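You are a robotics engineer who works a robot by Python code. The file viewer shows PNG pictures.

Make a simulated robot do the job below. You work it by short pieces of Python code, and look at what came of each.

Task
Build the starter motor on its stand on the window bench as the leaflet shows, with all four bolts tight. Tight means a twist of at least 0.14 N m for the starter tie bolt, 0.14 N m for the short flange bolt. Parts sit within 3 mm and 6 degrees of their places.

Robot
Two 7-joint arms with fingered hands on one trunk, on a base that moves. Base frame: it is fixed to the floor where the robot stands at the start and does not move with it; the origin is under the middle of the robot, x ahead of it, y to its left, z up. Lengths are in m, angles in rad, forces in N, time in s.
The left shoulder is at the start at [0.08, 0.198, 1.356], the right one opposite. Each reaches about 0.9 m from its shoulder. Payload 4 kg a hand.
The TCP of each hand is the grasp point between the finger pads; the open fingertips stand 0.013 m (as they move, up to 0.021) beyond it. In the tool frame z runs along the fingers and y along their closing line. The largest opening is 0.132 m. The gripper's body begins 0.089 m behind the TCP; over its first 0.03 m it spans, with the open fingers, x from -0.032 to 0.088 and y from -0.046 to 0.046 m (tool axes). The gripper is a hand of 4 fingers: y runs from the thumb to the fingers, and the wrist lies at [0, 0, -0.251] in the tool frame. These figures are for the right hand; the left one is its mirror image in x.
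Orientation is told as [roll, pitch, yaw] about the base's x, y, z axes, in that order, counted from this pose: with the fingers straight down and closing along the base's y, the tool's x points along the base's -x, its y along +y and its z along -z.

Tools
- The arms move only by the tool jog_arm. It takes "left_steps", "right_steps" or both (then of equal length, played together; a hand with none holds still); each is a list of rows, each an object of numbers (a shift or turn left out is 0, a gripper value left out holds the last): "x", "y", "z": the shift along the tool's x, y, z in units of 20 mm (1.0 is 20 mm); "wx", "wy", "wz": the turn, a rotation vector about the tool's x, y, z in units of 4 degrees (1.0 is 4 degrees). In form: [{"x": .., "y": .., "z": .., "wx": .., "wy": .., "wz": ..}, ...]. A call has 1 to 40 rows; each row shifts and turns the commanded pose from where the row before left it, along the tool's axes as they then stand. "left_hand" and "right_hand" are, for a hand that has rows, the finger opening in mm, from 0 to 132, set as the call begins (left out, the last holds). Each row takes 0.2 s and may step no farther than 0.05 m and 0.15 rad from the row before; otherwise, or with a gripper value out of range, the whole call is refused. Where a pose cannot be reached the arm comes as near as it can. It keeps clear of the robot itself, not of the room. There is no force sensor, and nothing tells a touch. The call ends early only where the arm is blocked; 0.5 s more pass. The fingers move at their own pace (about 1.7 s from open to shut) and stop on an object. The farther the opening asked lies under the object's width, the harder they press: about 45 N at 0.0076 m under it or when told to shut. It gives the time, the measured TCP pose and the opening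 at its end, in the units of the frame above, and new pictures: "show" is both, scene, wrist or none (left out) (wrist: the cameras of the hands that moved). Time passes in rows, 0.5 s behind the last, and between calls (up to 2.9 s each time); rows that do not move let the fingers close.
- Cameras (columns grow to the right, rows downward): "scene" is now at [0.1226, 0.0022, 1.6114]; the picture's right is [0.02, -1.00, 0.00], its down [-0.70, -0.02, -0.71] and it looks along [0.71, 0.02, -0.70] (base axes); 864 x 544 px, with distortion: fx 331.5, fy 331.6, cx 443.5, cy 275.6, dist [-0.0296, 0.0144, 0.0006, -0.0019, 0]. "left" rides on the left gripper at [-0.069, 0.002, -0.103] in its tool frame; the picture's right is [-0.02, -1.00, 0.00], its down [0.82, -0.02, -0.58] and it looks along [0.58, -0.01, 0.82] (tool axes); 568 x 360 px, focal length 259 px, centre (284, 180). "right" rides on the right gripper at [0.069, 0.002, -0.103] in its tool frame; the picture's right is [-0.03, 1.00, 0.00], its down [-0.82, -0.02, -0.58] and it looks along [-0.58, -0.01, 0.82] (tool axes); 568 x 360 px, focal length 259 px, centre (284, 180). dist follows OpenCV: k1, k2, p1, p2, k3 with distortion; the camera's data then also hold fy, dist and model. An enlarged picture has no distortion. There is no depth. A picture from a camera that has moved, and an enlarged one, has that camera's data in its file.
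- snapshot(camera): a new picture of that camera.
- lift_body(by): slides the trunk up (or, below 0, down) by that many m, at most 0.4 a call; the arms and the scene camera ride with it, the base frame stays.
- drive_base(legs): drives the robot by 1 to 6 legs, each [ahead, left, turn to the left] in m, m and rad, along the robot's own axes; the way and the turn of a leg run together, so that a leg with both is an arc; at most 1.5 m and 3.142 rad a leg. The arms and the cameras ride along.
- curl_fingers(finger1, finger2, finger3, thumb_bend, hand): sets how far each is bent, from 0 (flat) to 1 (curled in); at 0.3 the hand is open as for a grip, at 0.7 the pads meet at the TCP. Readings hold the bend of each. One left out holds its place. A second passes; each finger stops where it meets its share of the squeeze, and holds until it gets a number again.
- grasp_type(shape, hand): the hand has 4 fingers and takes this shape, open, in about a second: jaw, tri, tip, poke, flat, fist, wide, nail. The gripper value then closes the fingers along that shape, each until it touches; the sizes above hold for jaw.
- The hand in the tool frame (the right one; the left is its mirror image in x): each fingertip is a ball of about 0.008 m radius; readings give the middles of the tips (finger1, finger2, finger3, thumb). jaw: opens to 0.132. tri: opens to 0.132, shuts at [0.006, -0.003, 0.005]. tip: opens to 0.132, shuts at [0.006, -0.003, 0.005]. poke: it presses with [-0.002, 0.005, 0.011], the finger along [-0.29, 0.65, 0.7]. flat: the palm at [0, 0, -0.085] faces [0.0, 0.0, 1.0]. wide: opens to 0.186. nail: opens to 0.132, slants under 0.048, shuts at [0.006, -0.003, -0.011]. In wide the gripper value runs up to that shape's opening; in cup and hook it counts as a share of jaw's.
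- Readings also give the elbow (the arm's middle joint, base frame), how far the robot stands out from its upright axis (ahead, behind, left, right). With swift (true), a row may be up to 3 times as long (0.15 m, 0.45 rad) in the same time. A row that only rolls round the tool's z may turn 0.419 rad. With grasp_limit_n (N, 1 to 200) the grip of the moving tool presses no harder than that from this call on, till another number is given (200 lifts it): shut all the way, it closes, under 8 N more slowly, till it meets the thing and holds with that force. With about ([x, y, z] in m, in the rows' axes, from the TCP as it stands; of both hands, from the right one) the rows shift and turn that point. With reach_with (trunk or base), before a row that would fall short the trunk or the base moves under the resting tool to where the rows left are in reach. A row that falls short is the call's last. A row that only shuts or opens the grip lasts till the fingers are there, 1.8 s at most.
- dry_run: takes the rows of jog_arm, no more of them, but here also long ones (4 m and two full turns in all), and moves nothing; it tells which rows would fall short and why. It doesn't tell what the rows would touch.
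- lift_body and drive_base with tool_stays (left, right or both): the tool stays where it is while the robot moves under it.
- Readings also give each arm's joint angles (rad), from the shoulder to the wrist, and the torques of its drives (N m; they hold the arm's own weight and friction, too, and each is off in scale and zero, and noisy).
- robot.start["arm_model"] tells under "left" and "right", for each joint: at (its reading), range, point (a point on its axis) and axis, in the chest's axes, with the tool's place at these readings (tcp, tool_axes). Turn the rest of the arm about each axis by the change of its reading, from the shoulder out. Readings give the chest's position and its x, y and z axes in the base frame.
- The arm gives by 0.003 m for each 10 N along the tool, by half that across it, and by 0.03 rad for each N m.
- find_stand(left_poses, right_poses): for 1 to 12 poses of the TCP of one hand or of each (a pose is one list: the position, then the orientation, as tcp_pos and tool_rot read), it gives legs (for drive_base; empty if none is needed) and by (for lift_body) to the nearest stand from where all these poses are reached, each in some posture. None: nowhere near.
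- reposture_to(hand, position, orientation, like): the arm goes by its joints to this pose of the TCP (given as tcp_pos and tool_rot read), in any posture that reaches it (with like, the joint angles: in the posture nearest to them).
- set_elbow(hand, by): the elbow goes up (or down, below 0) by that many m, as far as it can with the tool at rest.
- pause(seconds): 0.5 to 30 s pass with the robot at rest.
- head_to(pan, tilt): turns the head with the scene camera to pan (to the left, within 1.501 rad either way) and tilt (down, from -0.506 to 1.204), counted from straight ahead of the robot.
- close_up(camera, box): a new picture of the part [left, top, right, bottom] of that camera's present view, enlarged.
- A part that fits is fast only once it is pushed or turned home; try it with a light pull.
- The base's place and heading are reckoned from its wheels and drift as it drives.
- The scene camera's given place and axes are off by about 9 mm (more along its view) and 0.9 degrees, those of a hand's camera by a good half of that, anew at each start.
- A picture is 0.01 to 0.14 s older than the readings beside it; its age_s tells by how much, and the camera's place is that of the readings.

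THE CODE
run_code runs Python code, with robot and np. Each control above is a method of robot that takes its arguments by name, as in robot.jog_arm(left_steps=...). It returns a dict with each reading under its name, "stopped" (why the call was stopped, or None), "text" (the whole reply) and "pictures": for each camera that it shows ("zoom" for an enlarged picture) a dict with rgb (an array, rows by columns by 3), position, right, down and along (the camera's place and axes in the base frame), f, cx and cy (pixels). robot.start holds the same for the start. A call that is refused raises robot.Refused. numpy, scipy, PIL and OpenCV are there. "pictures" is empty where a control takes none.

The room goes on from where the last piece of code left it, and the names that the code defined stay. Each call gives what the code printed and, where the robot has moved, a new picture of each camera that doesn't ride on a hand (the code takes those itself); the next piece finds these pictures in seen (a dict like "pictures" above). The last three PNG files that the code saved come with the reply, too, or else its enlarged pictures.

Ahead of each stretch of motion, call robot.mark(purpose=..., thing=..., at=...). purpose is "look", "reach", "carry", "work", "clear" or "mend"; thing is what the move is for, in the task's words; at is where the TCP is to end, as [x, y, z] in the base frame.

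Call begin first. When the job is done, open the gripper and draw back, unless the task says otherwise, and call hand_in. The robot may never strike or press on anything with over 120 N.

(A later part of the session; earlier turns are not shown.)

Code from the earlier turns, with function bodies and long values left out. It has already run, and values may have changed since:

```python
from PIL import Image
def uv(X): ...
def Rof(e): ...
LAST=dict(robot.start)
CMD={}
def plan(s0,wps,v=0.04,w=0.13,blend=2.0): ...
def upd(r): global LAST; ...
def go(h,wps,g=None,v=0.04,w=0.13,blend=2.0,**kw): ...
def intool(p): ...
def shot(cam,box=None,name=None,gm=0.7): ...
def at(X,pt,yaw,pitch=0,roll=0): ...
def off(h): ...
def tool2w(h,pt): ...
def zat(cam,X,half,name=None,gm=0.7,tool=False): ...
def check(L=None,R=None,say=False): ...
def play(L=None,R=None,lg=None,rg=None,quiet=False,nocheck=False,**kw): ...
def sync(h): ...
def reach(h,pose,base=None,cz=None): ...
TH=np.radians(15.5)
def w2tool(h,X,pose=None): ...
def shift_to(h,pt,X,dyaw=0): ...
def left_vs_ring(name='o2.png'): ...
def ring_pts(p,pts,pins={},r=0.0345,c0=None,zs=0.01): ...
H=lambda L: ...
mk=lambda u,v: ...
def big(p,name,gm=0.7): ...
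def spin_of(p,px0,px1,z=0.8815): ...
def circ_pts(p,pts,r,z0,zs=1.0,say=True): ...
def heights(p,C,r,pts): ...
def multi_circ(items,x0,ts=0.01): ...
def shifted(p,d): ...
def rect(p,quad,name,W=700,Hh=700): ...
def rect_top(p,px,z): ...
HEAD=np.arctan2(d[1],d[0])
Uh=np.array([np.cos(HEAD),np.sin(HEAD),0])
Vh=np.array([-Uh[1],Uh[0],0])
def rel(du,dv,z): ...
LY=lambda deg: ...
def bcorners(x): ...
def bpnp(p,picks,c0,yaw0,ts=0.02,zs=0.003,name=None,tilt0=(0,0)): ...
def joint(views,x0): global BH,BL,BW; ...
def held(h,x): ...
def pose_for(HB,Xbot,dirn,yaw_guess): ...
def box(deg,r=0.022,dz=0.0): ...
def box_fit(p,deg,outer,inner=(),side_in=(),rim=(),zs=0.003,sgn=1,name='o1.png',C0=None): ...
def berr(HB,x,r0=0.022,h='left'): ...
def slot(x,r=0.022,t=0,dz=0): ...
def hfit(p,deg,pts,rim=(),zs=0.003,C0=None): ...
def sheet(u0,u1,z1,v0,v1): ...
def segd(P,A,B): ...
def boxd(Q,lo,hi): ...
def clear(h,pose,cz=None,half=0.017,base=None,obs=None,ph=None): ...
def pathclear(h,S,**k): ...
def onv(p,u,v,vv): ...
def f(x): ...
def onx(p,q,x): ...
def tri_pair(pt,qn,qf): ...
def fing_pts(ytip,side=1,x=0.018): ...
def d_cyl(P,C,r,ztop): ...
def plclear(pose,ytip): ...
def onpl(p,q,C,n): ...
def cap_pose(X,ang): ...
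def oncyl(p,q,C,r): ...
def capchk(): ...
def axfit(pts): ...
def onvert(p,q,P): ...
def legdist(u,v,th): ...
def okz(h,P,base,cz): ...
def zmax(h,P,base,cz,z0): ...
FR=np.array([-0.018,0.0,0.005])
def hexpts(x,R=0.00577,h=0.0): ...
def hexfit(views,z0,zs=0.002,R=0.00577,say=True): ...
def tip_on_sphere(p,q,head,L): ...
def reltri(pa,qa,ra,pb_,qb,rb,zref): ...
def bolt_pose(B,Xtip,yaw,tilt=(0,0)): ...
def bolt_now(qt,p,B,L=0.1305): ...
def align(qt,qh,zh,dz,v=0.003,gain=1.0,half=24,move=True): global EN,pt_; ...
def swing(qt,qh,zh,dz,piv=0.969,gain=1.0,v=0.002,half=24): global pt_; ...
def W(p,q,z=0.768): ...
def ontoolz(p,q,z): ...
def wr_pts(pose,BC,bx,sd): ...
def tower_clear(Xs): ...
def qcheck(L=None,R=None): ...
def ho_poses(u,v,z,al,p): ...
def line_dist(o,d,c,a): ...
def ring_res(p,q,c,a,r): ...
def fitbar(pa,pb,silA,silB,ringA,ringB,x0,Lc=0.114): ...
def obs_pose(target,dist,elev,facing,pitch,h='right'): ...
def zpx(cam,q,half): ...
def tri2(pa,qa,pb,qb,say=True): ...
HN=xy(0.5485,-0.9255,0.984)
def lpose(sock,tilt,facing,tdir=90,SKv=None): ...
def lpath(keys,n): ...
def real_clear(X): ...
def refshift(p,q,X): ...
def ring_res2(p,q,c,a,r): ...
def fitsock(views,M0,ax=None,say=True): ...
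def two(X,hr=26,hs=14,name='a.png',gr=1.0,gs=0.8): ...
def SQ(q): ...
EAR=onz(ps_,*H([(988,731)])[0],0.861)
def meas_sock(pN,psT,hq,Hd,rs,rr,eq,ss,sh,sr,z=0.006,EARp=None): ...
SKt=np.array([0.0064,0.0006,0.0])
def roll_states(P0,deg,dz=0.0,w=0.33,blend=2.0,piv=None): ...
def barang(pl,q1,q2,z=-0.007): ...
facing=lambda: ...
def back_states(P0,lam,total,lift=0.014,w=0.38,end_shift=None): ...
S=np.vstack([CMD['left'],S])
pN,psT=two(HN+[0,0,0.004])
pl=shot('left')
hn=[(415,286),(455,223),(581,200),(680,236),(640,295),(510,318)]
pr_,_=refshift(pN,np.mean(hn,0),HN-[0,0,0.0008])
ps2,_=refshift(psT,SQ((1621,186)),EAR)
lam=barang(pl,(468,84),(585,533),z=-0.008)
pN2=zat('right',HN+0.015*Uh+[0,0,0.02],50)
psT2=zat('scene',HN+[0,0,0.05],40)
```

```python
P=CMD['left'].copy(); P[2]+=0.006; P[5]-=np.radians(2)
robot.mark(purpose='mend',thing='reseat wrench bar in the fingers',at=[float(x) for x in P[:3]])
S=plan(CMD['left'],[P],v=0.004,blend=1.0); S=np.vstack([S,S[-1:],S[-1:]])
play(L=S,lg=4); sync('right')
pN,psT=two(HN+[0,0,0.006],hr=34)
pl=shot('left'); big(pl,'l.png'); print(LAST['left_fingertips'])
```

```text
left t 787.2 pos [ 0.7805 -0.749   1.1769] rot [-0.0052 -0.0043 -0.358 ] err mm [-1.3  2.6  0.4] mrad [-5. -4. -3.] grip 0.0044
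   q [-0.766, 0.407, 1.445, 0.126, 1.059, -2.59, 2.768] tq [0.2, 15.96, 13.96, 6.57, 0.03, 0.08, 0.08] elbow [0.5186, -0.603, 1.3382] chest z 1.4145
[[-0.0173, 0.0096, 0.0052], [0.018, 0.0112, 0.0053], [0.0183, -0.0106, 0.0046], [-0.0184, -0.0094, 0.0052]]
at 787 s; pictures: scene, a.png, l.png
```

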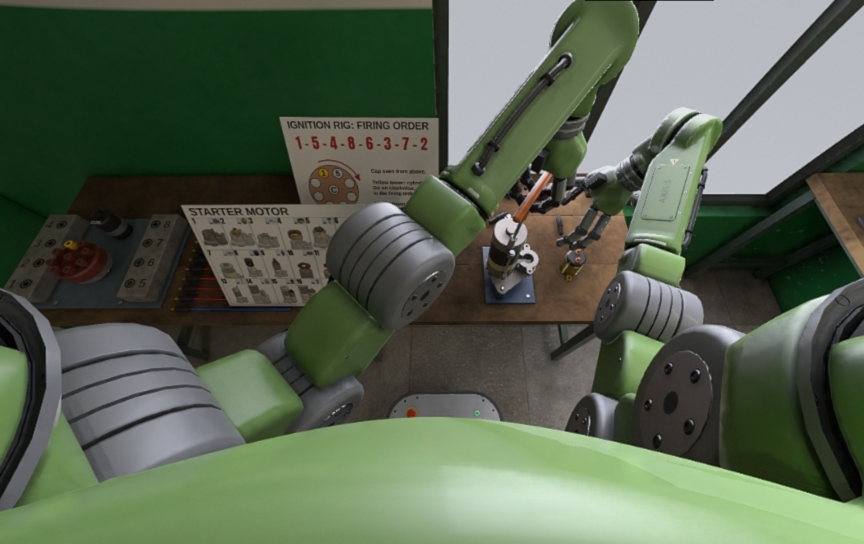

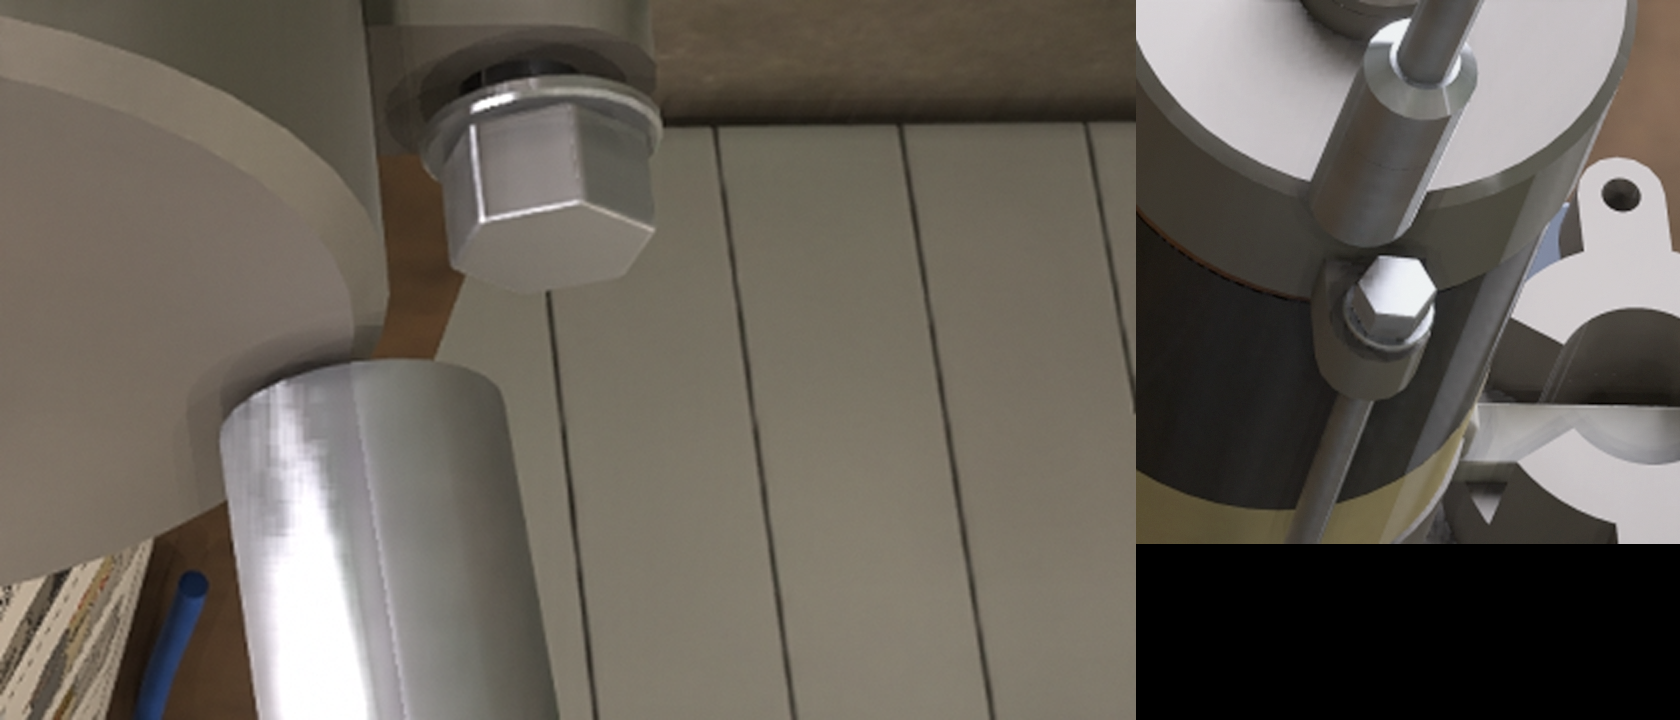

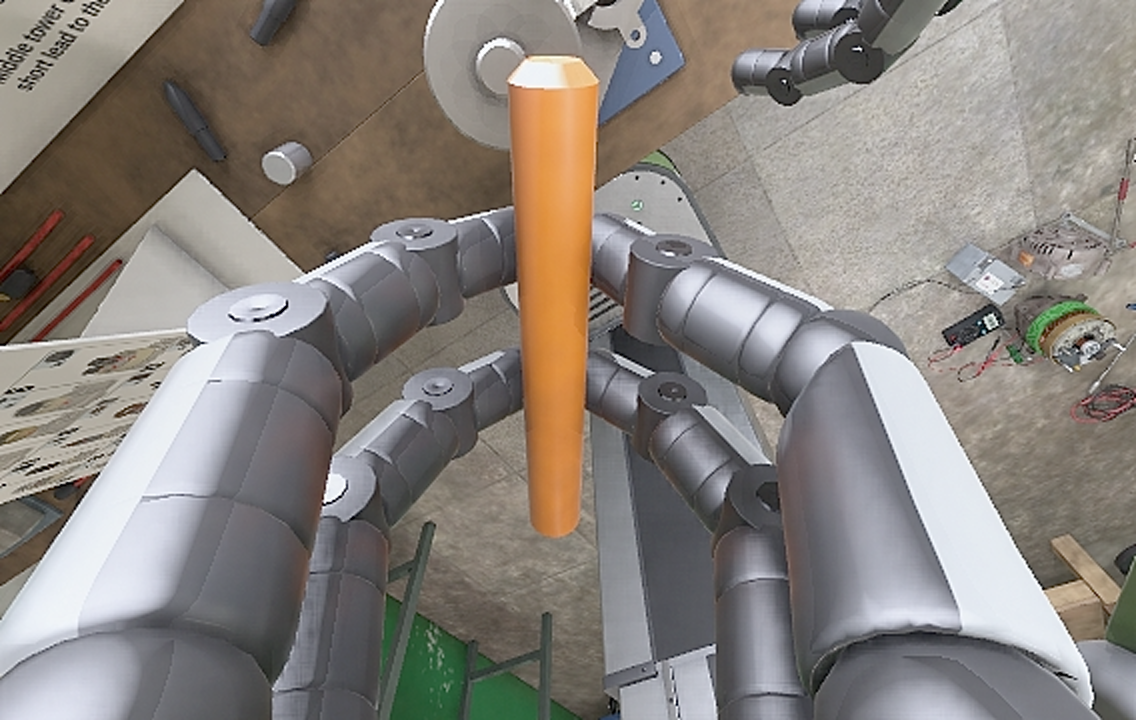

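```python
HN1=HN-[0,0,0.0008]
M,a=meas_sock(pN,psT,(553,247),HN1,[(220,440),(506,405),(257,715),(558,715)],[(400,359),(290,378),(470,370)],(1620,194),[(1312,195),(1422,212),(1364,72),(1476,85)],[(1417,5),(1478,12)],[(1368,247)])
lam=barang(pl,(552,70),(555,520),z=-0.003); print('facing',facing(),'bar dir',facing()-lam)
print('bar centre',w2tool('left',M+a*0.19))
```

```text
res [ 0.33 -0.12  0.18  0.05 -0.13 -0.09 -0.15 -0.07  0.02 -0.51 -0.23 -0.05 -0.13  0.57 -0.02] r 7.73
mouth rel head uvz mm [10.4  4.5  8.1] axis [-0.039 -0.003  0.999] in tool [  0.6  12.5 185.5]
bar centre [ 5.5  0.9 -3. ] len 115.2 angle about tool z -0.9
facing 143.83707095695812 bar dir 144.73627380449682
bar centre [ 0.0055  0.0068 -0.0043]
at 787 s; pictures: none, as the robot has not moved
```

```python
SKe=w2tool('left',M)
P=shift_to('left',SKe,HN1+[0,0,0.004]); m=P.copy(); m[2]+=0.0045
robot.mark(purpose='work',thing='socket onto near tie bolt',at=[float(x) for x in P[:3]])
go('left',[(m,0.004),(P,0.003)],blend=1.5); sync('right')
pN,psT=two(HN+[0,0,0.003])
print(np.round(uv(tool2w('left',SKe)-HN1)*1000,1))
```

```text
left t 789.0 pos [ 0.7707 -0.7559  1.1724] rot [-0.0056 -0.0043 -0.3568] err mm [-2.3  2.7  0.1] mrad [-6. -4. -2.] grip 0.0036
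   q [-0.787, 0.379, 1.461, 0.152, 1.087, -2.623, 2.819] tq [0.92, 15.93, 13.87, 6.3, 0.11, -0.03, 0.06] elbow [0.5142, -0.6095, 1.3305] chest z 1.4093
[-1.   0.4  3.6]
at 789 s; pictures: scene, a.png
```

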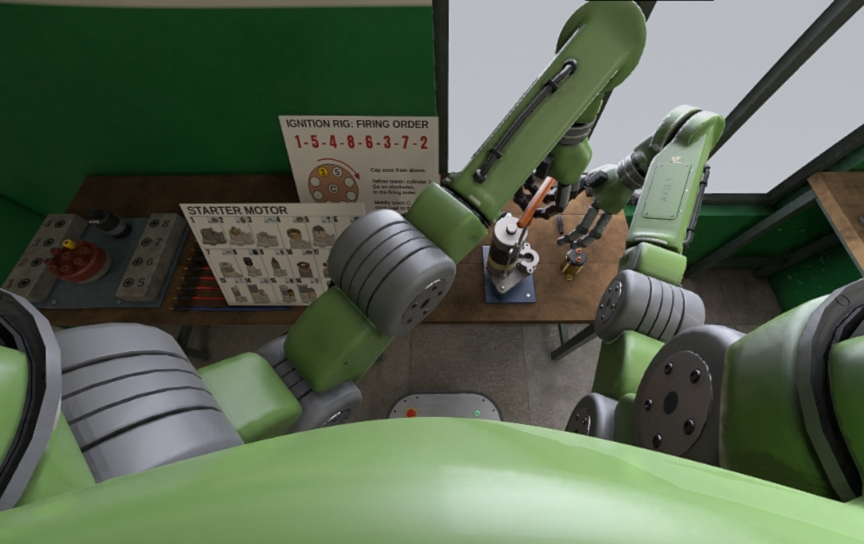

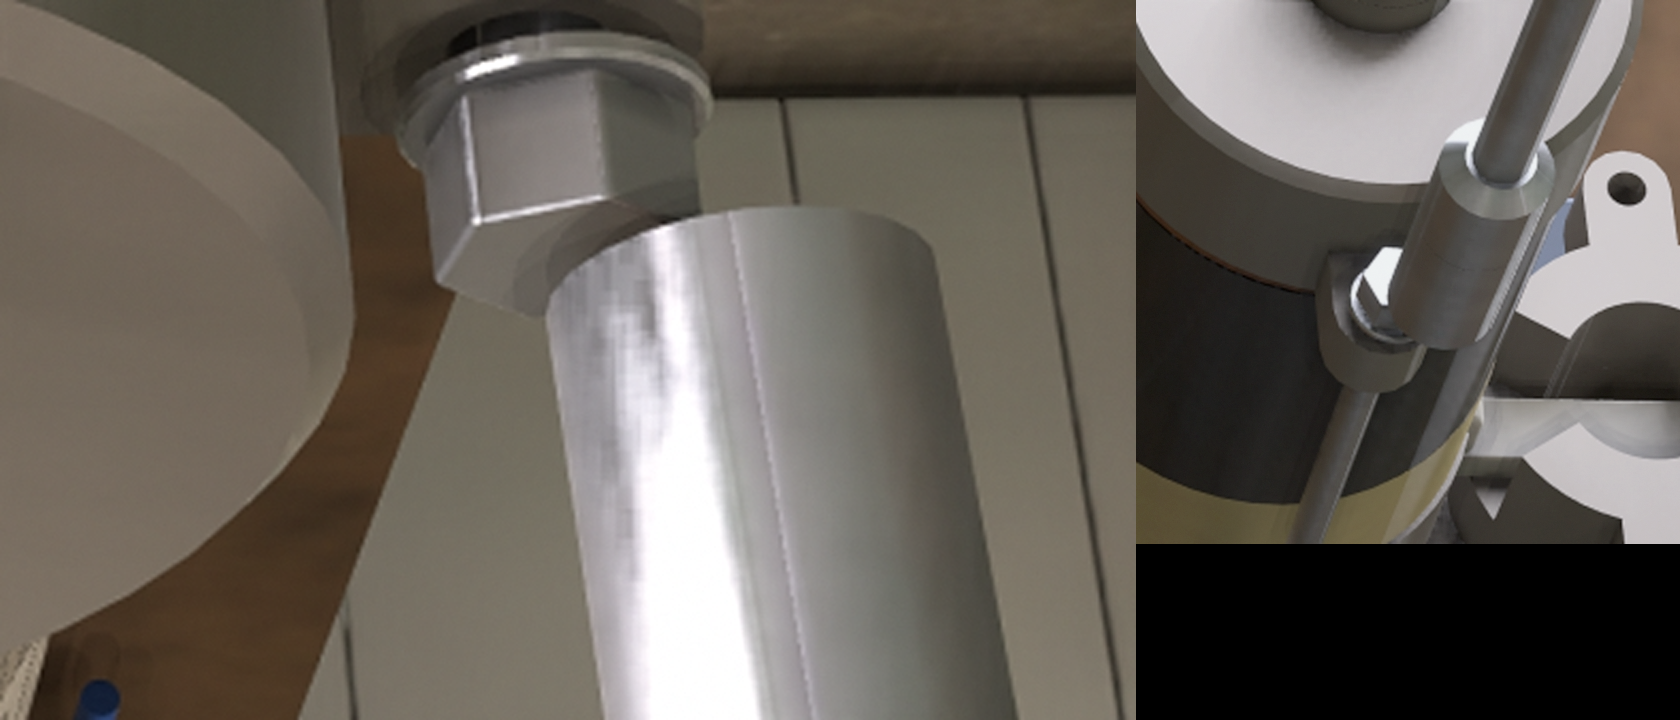

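```python
M,a=meas_sock(pN,psT,(568,255),HN1,[(547,312),(937,270),(606,715),(1020,715)],[(795,206),(640,230),(900,222)],(1626,188),[(1391,290),(1502,310),(1441,165),(1553,185)],[(1537,5),(1596,12)],[(1450,348)])
print('bar centre',w2tool('left',M+a*0.19))
pN,psT=two(HN+[0,0,0.003])
```

```text
res [ 0.13  0.03  0.1   0.16 -0.1   0.07 -0.02 -0.01  0.08 -0.19 -0.35 -0.45 -0.35  0.09 -0.03] r 7.71
mouth rel head uvz mm [-5.8 -4.9  4.2] axis [-0.027  0.015  1.   ] in tool [  1.4   5.5 185. ]
bar centre [ 0.0063  0.0037 -0.0049]
at 789 s; pictures: a.png
```

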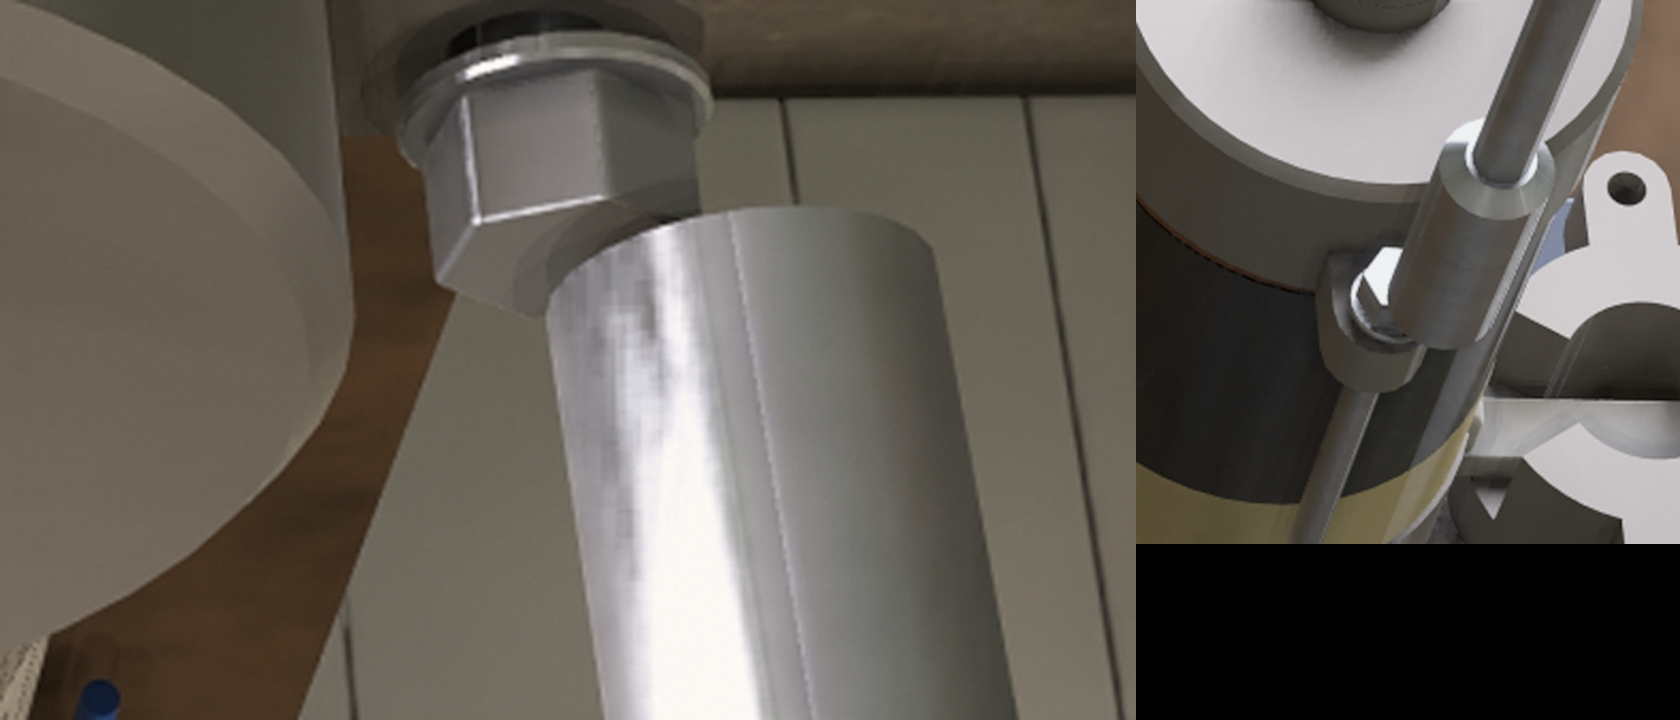

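```python
SKe=w2tool('left',M)
P=shift_to('left',SKe,HN1+[0,0,0.003])
go('left',[P],v=0.003); sync('right')
pN,psT=two(HN+[0,0,0.003])
print(np.round(uv(tool2w('left',SKe)-HN1)*1000,1))
```

```text
left t 790.6 pos [ 0.7745 -0.7501  1.1715] rot [-0.0058 -0.0038 -0.3571] err mm [-2.7  2.3  0.3] mrad [-6. -4. -2.] grip 0.0046
   q [-0.773, 0.382, 1.454, 0.154, 1.086, -2.621, 2.803] tq [0.17, 15.68, 13.8, 6.53, 0.06, 0.01, 0.06] elbow [0.5088, -0.6046, 1.3342] chest z 1.4093
[-0.6 -0.3  3.3]
at 791 s; pictures: scene, a.png
```

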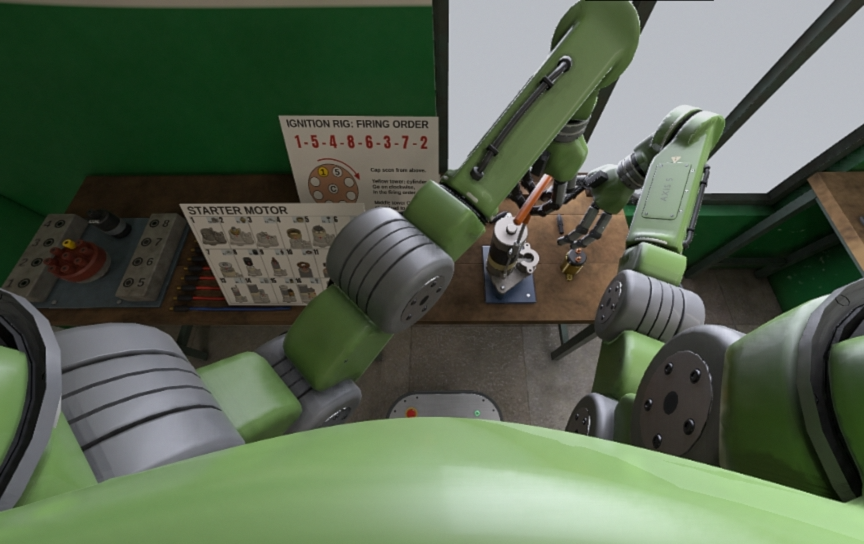

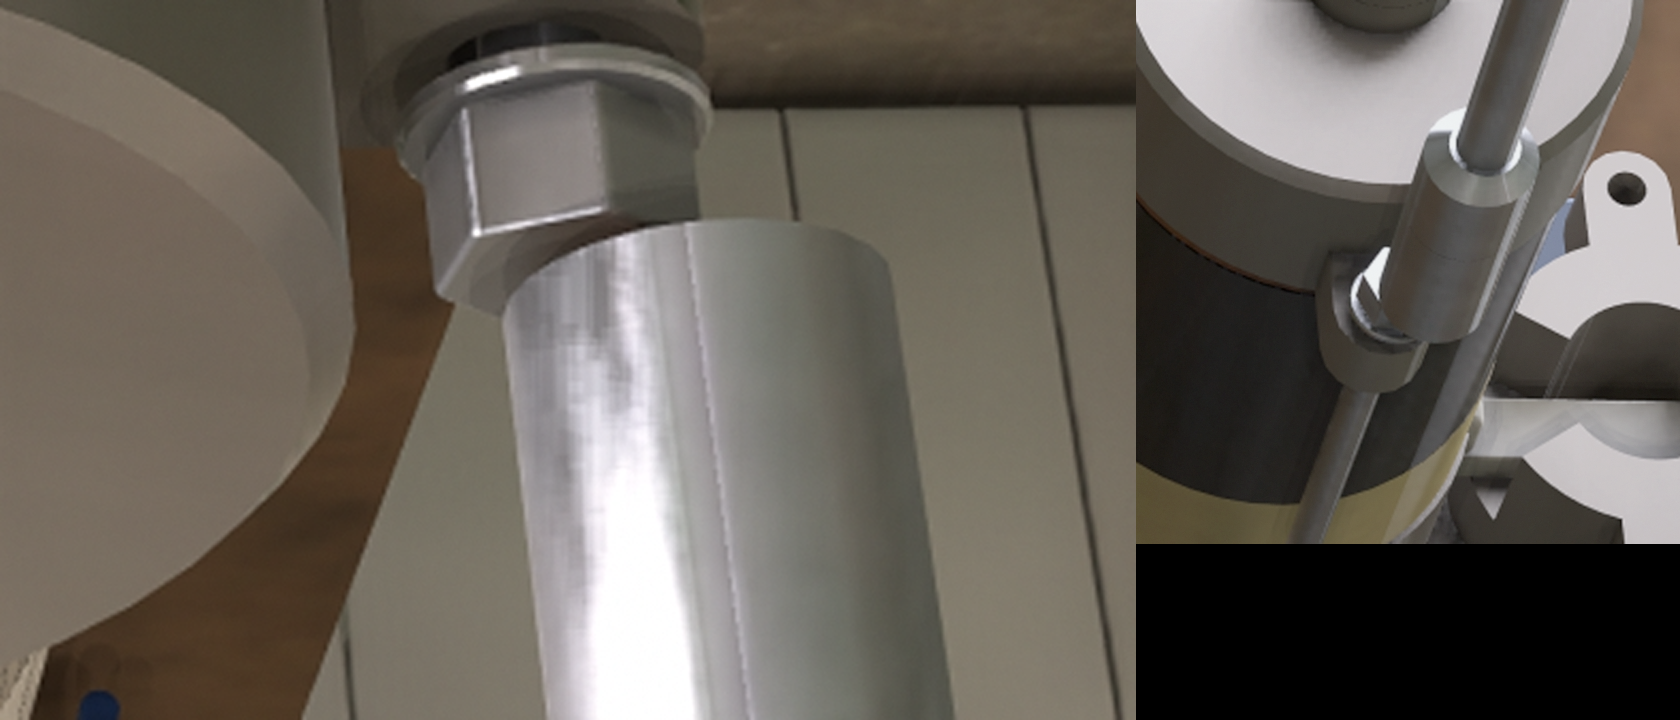

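```python
M,a=meas_sock(pN,psT,(567,266),HN1,[(503,320),(891,282),(551,715),(958,715)],[(750,219),(600,240),(850,233)],(1626,188),[(1381,282),(1490,304),(1425,155),(1537,172)],[(1507,5),(1567,12)],[(1436,342)])
print('bar centre',w2tool('left',M+a*0.19))
pl=shot('left'); big(pl,'l.png'); print(LAST['left_fingertips'])
```

```text
res [ 0.17 -0.    0.1   0.1  -0.1   0.01 -0.   -0.04  0.08 -0.21 -0.32 -0.31 -0.23  0.19 -0.03] r 7.71
mouth rel head uvz mm [-4.4 -3.6  3.4] axis [-0.008  0.029  1.   ] in tool [  2.5   0.6 184.9]
bar centre [ 0.0063  0.0031 -0.0051]
[[-0.0173, 0.0096, 0.0052], [0.0177, 0.01, 0.0048], [0.0183, -0.0106, 0.0046], [-0.019, -0.0086, 0.0046]]
at 791 s; pictures: l.png
```

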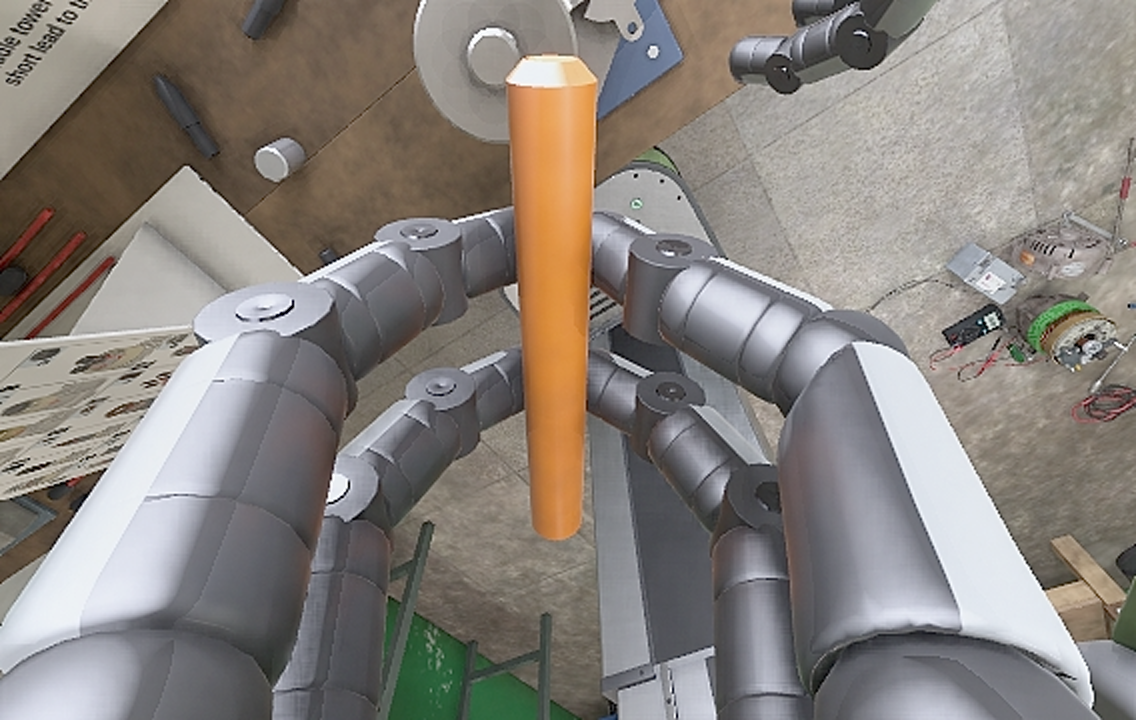

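```python
SKe=w2tool('left',M)
P=shift_to('left',SKe,HN1+[0,0,0.0025])
go('left',[P],v=0.002); sync('right')
pN,psT=two(HN+[0,0,0.003])
print(np.round(uv(tool2w('left',SKe)-HN1)*1000,1),LAST['left_fingertips'])
```

```text
left t 792.1 pos [ 0.7784 -0.7449  1.17  ] rot [-0.0051 -0.0045 -0.3575] err mm [-2.1  2.8 -0.3] mrad [-5. -4. -2.] grip 0.0043
   q [-0.761, 0.38, 1.449, 0.161, 1.082, -2.618, 2.787] tq [0.57, 16.11, 13.88, 6.69, 0.04, 0.1, 0.07] elbow [0.5147, -0.6055, 1.3337] chest z 1.4093
[0.9 0.4 1.9] [[-0.0173, 0.0096, 0.0052], [0.0179, 0.0088, 0.0052], [0.0183, -0.0106, 0.0046], [-0.0193, -0.0102, 0.0049]]
at 792 s; pictures: scene, a.png
```

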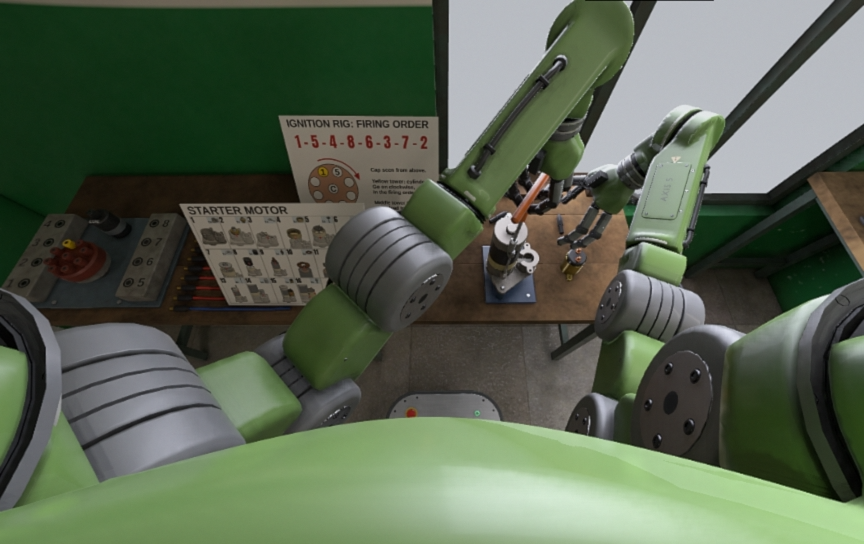

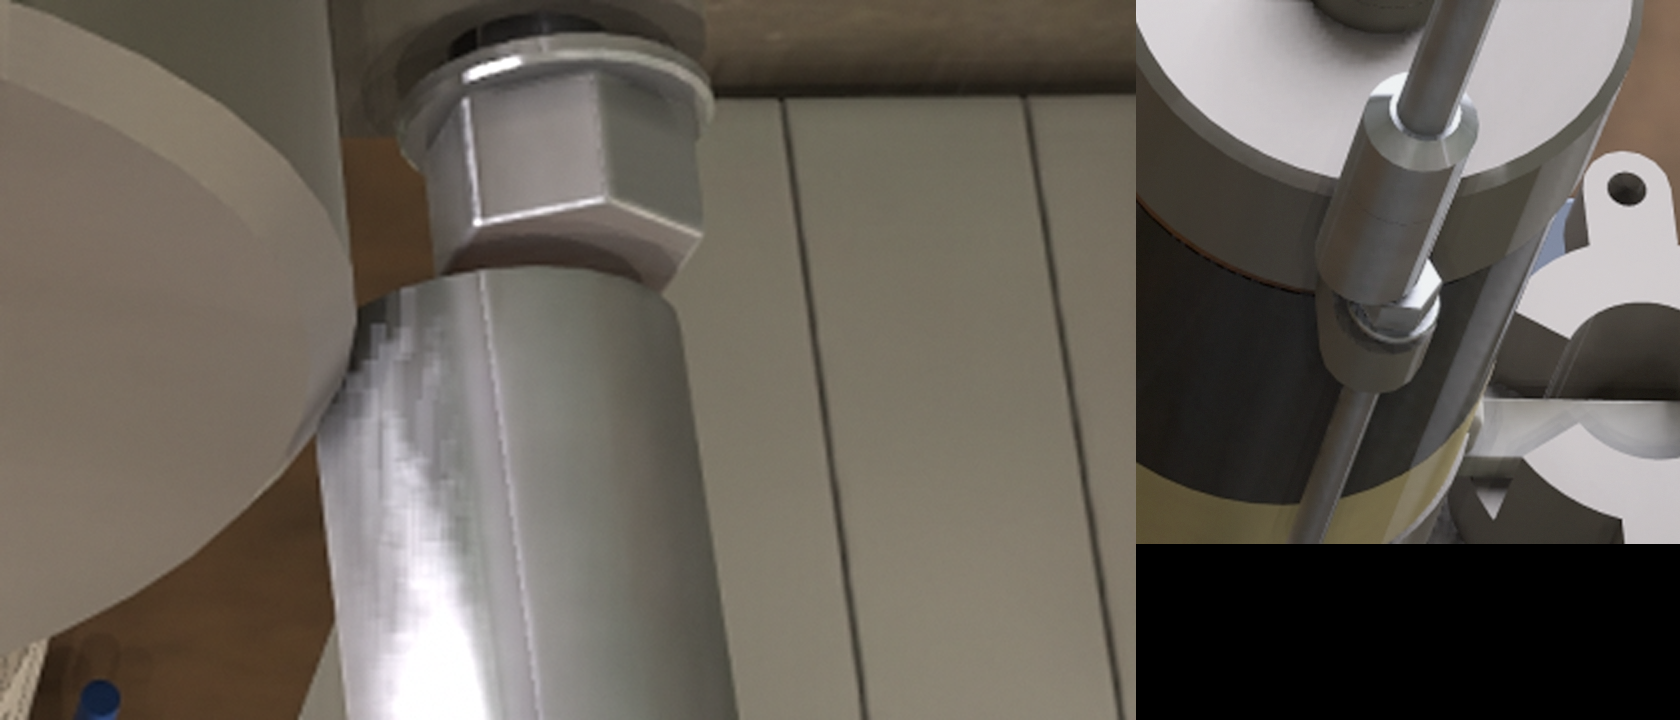

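```python
ims=[]
for k in range(4):
    if k: upd(robot.pause(seconds=0.6))
    p=zat('right',HN+[0,0,0.003],26); ims.append(p['rgb']); print(LAST['t'],LAST['left_fingertips'])
Image.fromarray(np.vstack([np.hstack(ims[:2]),np.hstack(ims[2:])])).save('b.png')
pN,psT=two(HN+[0,0,0.003])
```

```text
792.1 [[-0.0173, 0.0096, 0.0052], [0.0179, 0.0088, 0.0052], [0.0183, -0.0106, 0.0046], [-0.0193, -0.0102, 0.0049]]
792.8 [[-0.0173, 0.0096, 0.0052], [0.0177, 0.0104, 0.0045], [0.0186, -0.0091, 0.0053], [-0.018, -0.0083, 0.0053]]
793.4 [[-0.0173, 0.0096, 0.0052], [0.0177, 0.0104, 0.0045], [0.0186, -0.0091, 0.0053], [-0.0195, -0.0097, 0.0054]]
794.0 [[-0.0173, 0.0096, 0.0052], [0.0177, 0.0104, 0.0045], [0.0179, -0.0109, 0.0056], [-0.0185, -0.0108, 0.005]]
at 794 s; pictures: scene, b.png, a.png
```

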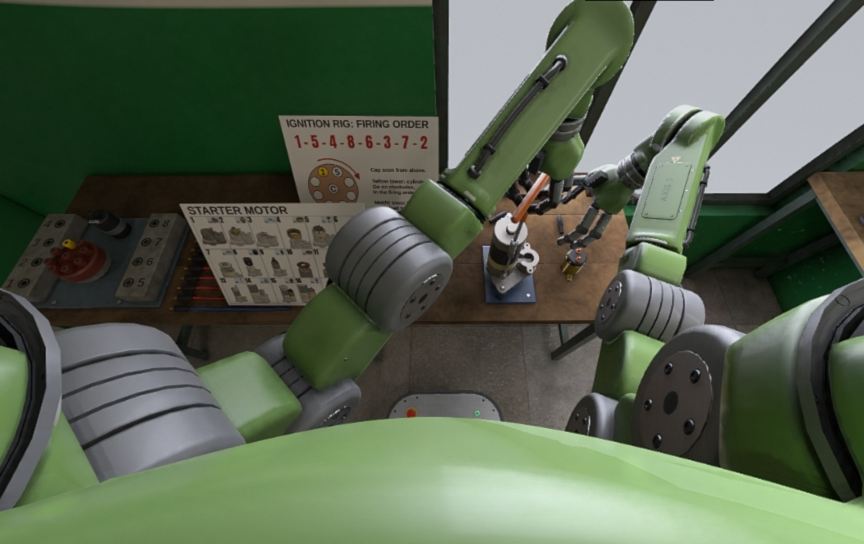

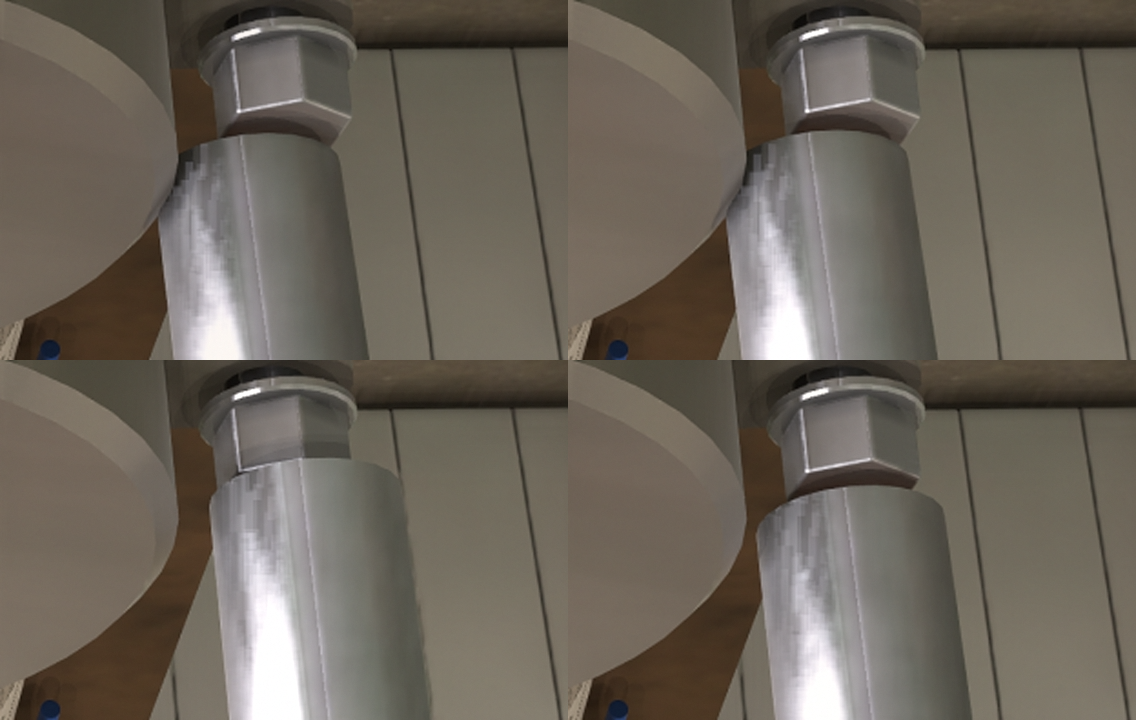

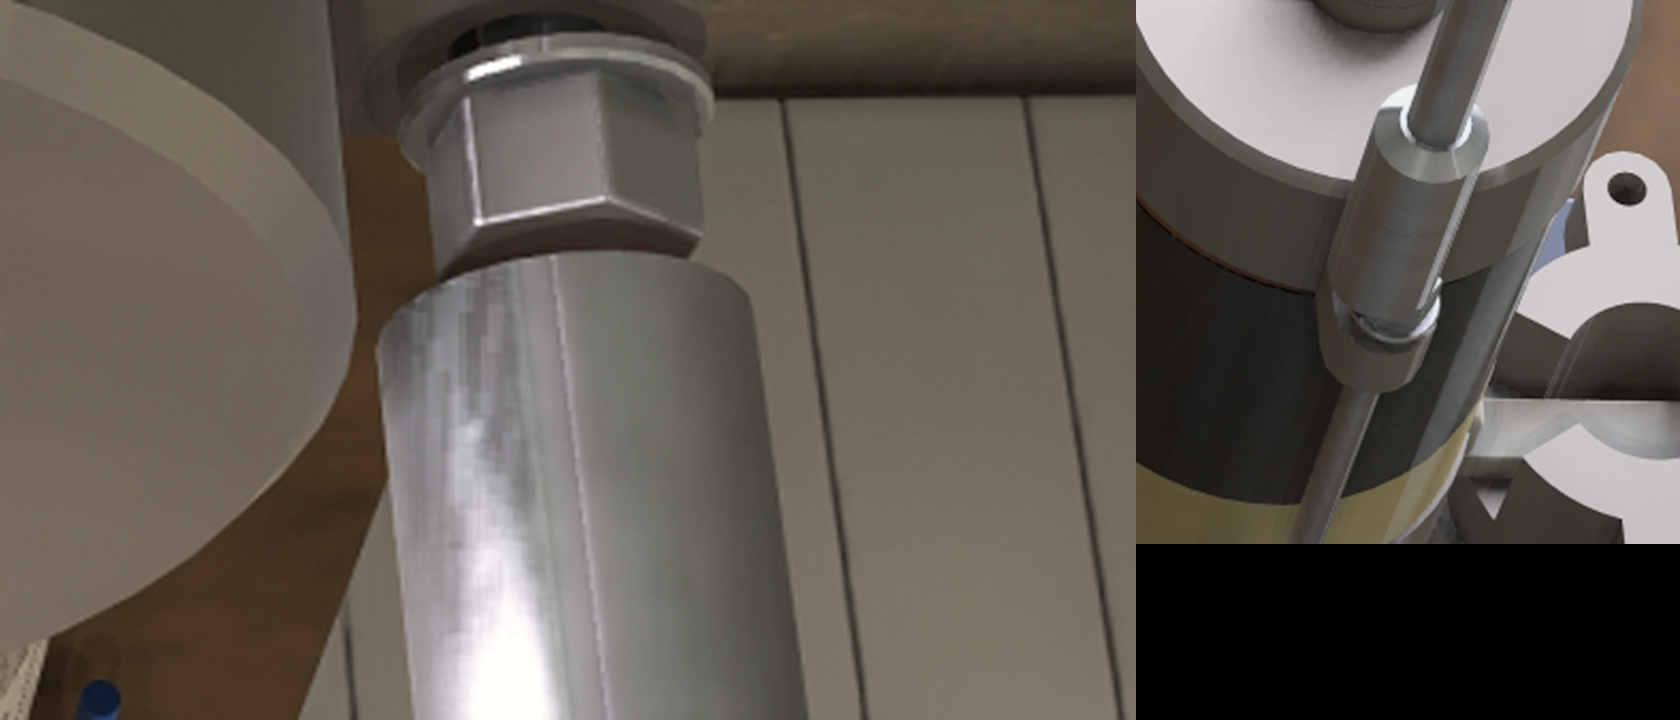

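```python
P=CMD['left'].copy(); P[:3]+=-0.0005*Vh; P[2]-=0.008
go('left',[P],v=0.005,blend=1.0); sync('right')
pN,psT=two(HN+[0,0,0.001])
print(np.round(uv(tool2w('left',SKe)-HN1)*1000,1),LAST['left_fingertips'])
```

```text
left t 795.2 pos [ 0.7785 -0.7463  1.1625] rot [-0.005  -0.0044 -0.3576] err mm [-2.1  1.9  0.3] mrad [-5. -4. -2.] grip 0.0015
   q [-0.763, 0.367, 1.435, 0.18, 1.066, -2.599, 2.773] tq [0.61, 15.61, 13.65, 5.85, 0.17, -0.01, 0.08] elbow [0.5139, -0.604, 1.3274] chest z 1.4093
[ 0.7 -1.  -5.6] [[-0.0181, 0.0039, 0.0037], [0.018, 0.005, 0.0039], [0.0181, -0.0044, 0.0025], [-0.019, -0.0067, 0.0043]]
at 795 s; pictures: scene, a.png
```

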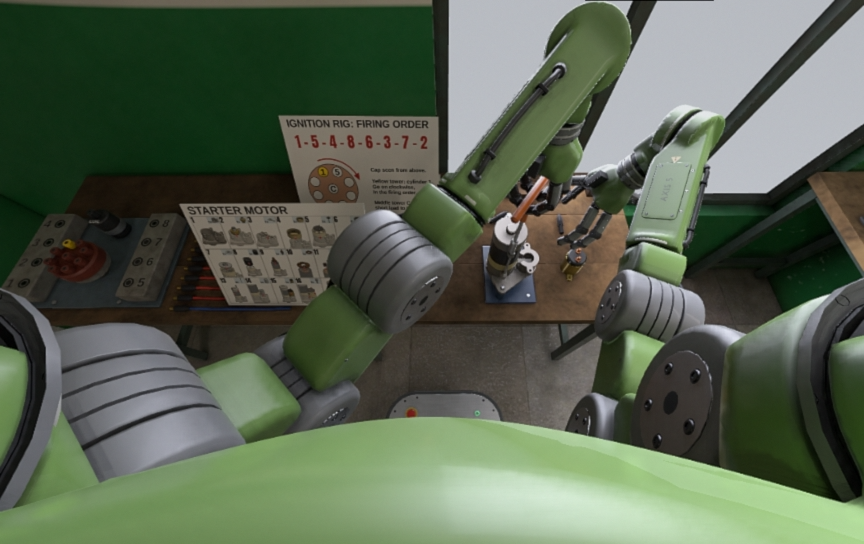

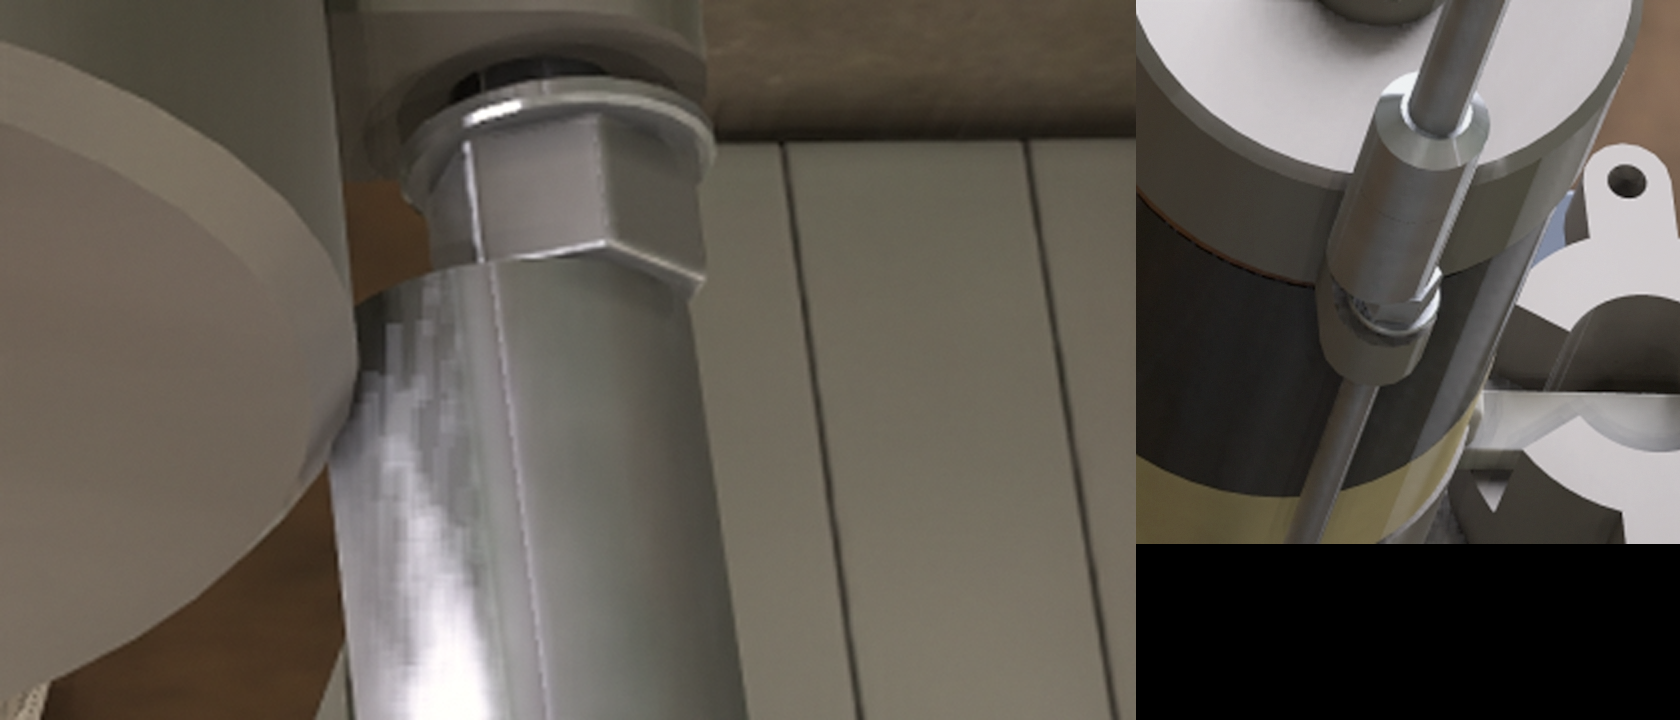

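```python
M,a=meas_sock(pN,psT,(571,299),HN1,[(330,470),(694,325),(355,715),(750,715)],[(500,262),(400,287)],(1626,180),[(1328,250),(1437,272),(1376,115),(1488,135)],[(1440,5),(1499,12)],[(1383,303)])
BCnow=M+a*0.19; print('bar centre',w2tool('left',BCnow))
Xs=M+a*0.066
for fc in (75,90,105):
    for p in (-45,-55,-65):
        PS=at(Xs,FR,TH+np.radians(fc),pitch=np.radians(p))
        pre=PS.copy(); pre[:3]-=0.035*(np.cos(np.radians(fc))*Uh+np.sin(np.radians(fc))*Vh)
        S=plan(CMD['right'],[pre,(PS,0.01)],v=0.02,w=0.1)
        ok,t=qcheck(R=S); print(fc,p,reach('right',PS),ok,t[:140].replace('\n',' '))
```

```text
res [ 0.16 -0.15  0.12  0.08 -0.07 -0.1   0.06 -0.02 -0.46  0.03 -0.11 -0.35  0.29  0.  ] r 7.81
mouth rel head uvz mm [2.3 2.4 0.6] axis [-0.003  0.021  1.   ] in tool [  3.2   4.3 178.6]
bar centre [ 0.0052  0.0063 -0.0113]
75 -45 (-24, np.float64(0.356), (2, 23)) True 
75 -55 (-28, np.float64(0.361), (-5, 19)) False right hand would fall short: row 7, 9 (row 7: joint 5, 6 at its end (1 is at the shoulder); short by 0.01 m and 0.052 rad; another posture o
75 -65 (-31, np.float64(0.366), (-14, 12)) False right hand would fall short: row 7, 8, 9, 11 (row 7: joint 5, 6 at its end (1 is at the shoulder); short by 0.009 m and 0.07 rad; another po
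90 -45 (-22, np.float64(0.405), (-2, 9)) True 
90 -55 (-25, np.float64(0.416), (-10, 4)) True 
90 -65 (-28, np.float64(0.424), (-18, -3)) False right hand would fall short: row 8, 9, 10 (row 8: joint 5, 6 at its end (1 is at the shoulder); short by 0.012 m and 0.052 rad; another post
105 -45 (-19, np.float64(0.45), (-8, -2)) True 
105 -55 (-21, np.float64(0.465), (-12, -11)) True 
105 -65 (-23, np.float64(0.477), None) False right hand would fall short: row 8 (row 8: joint 4, 6 at its end (1 is at the shoulder); short by 0.004 m and 0.035 rad; another posture of
at 795 s; pictures: scene
```

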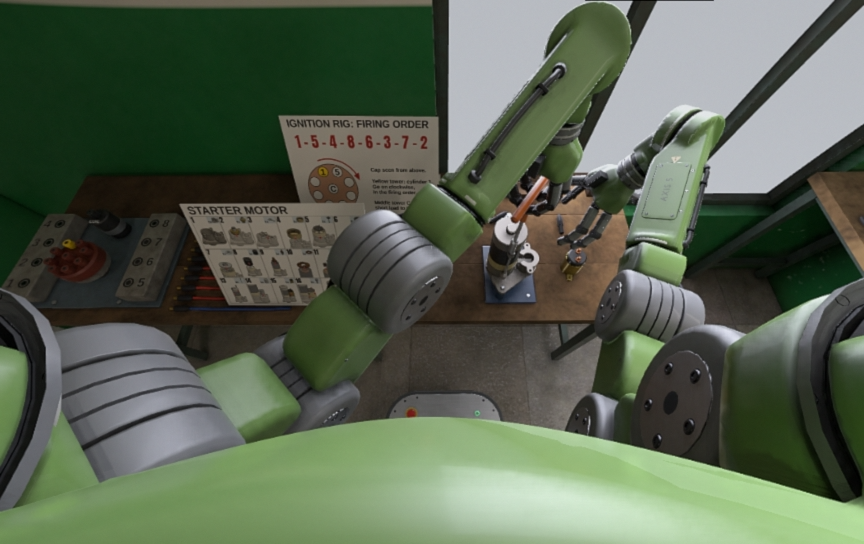

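```python
PO_obs=CMD['right'].copy()
Xs=M+a*0.066
PS=at(Xs,FR,TH+np.radians(90),pitch=np.radians(-52))
pre=PS.copy(); pre[:3]-=0.04*Vh; pre[2]+=0.003
S=plan(CMD['right'],[pre,(PS,0.012)],v=0.02,w=0.1)
robot.mark(purpose='mend',thing='steady wrench shaft for regrip',at=[float(x) for x in PS[:3]])
play(R=S,rg=26); sync('left')
pr=shot('right'); big(pr,'r.png')
psT=zat('scene',Xs+[0,0,0.02],50); big(psT,'b.png')
print(np.round(uv(tool2w('right',FR)-Xs)*1000,1),LAST['left_fingertips'])
```

```text
right t 797.6 pos [ 0.781  -0.7551  1.0388] rot [-0.0042 -0.9032  1.8477] err mm [0.1 0.4 0.1] mrad [-4.  4.  6.] grip 0.0259
   q [0.419, -0.333, 1.236, 0.874, 2.878, 2.742, -1.29] tq [-0.46, 7.35, 12.19, 4.49, 0.84, 0.68, -0.02] elbow [0.5295, -0.8959, 1.1687] chest z 1.4028
[0.1 0.4 0. ] [[-0.0175, 0.0097, 0.0051], [0.0188, 0.0102, 0.0054], [0.0174, -0.0105, 0.0053], [-0.0188, -0.0103, 0.005]]
at 798 s; pictures: scene, r.png, b.png
```

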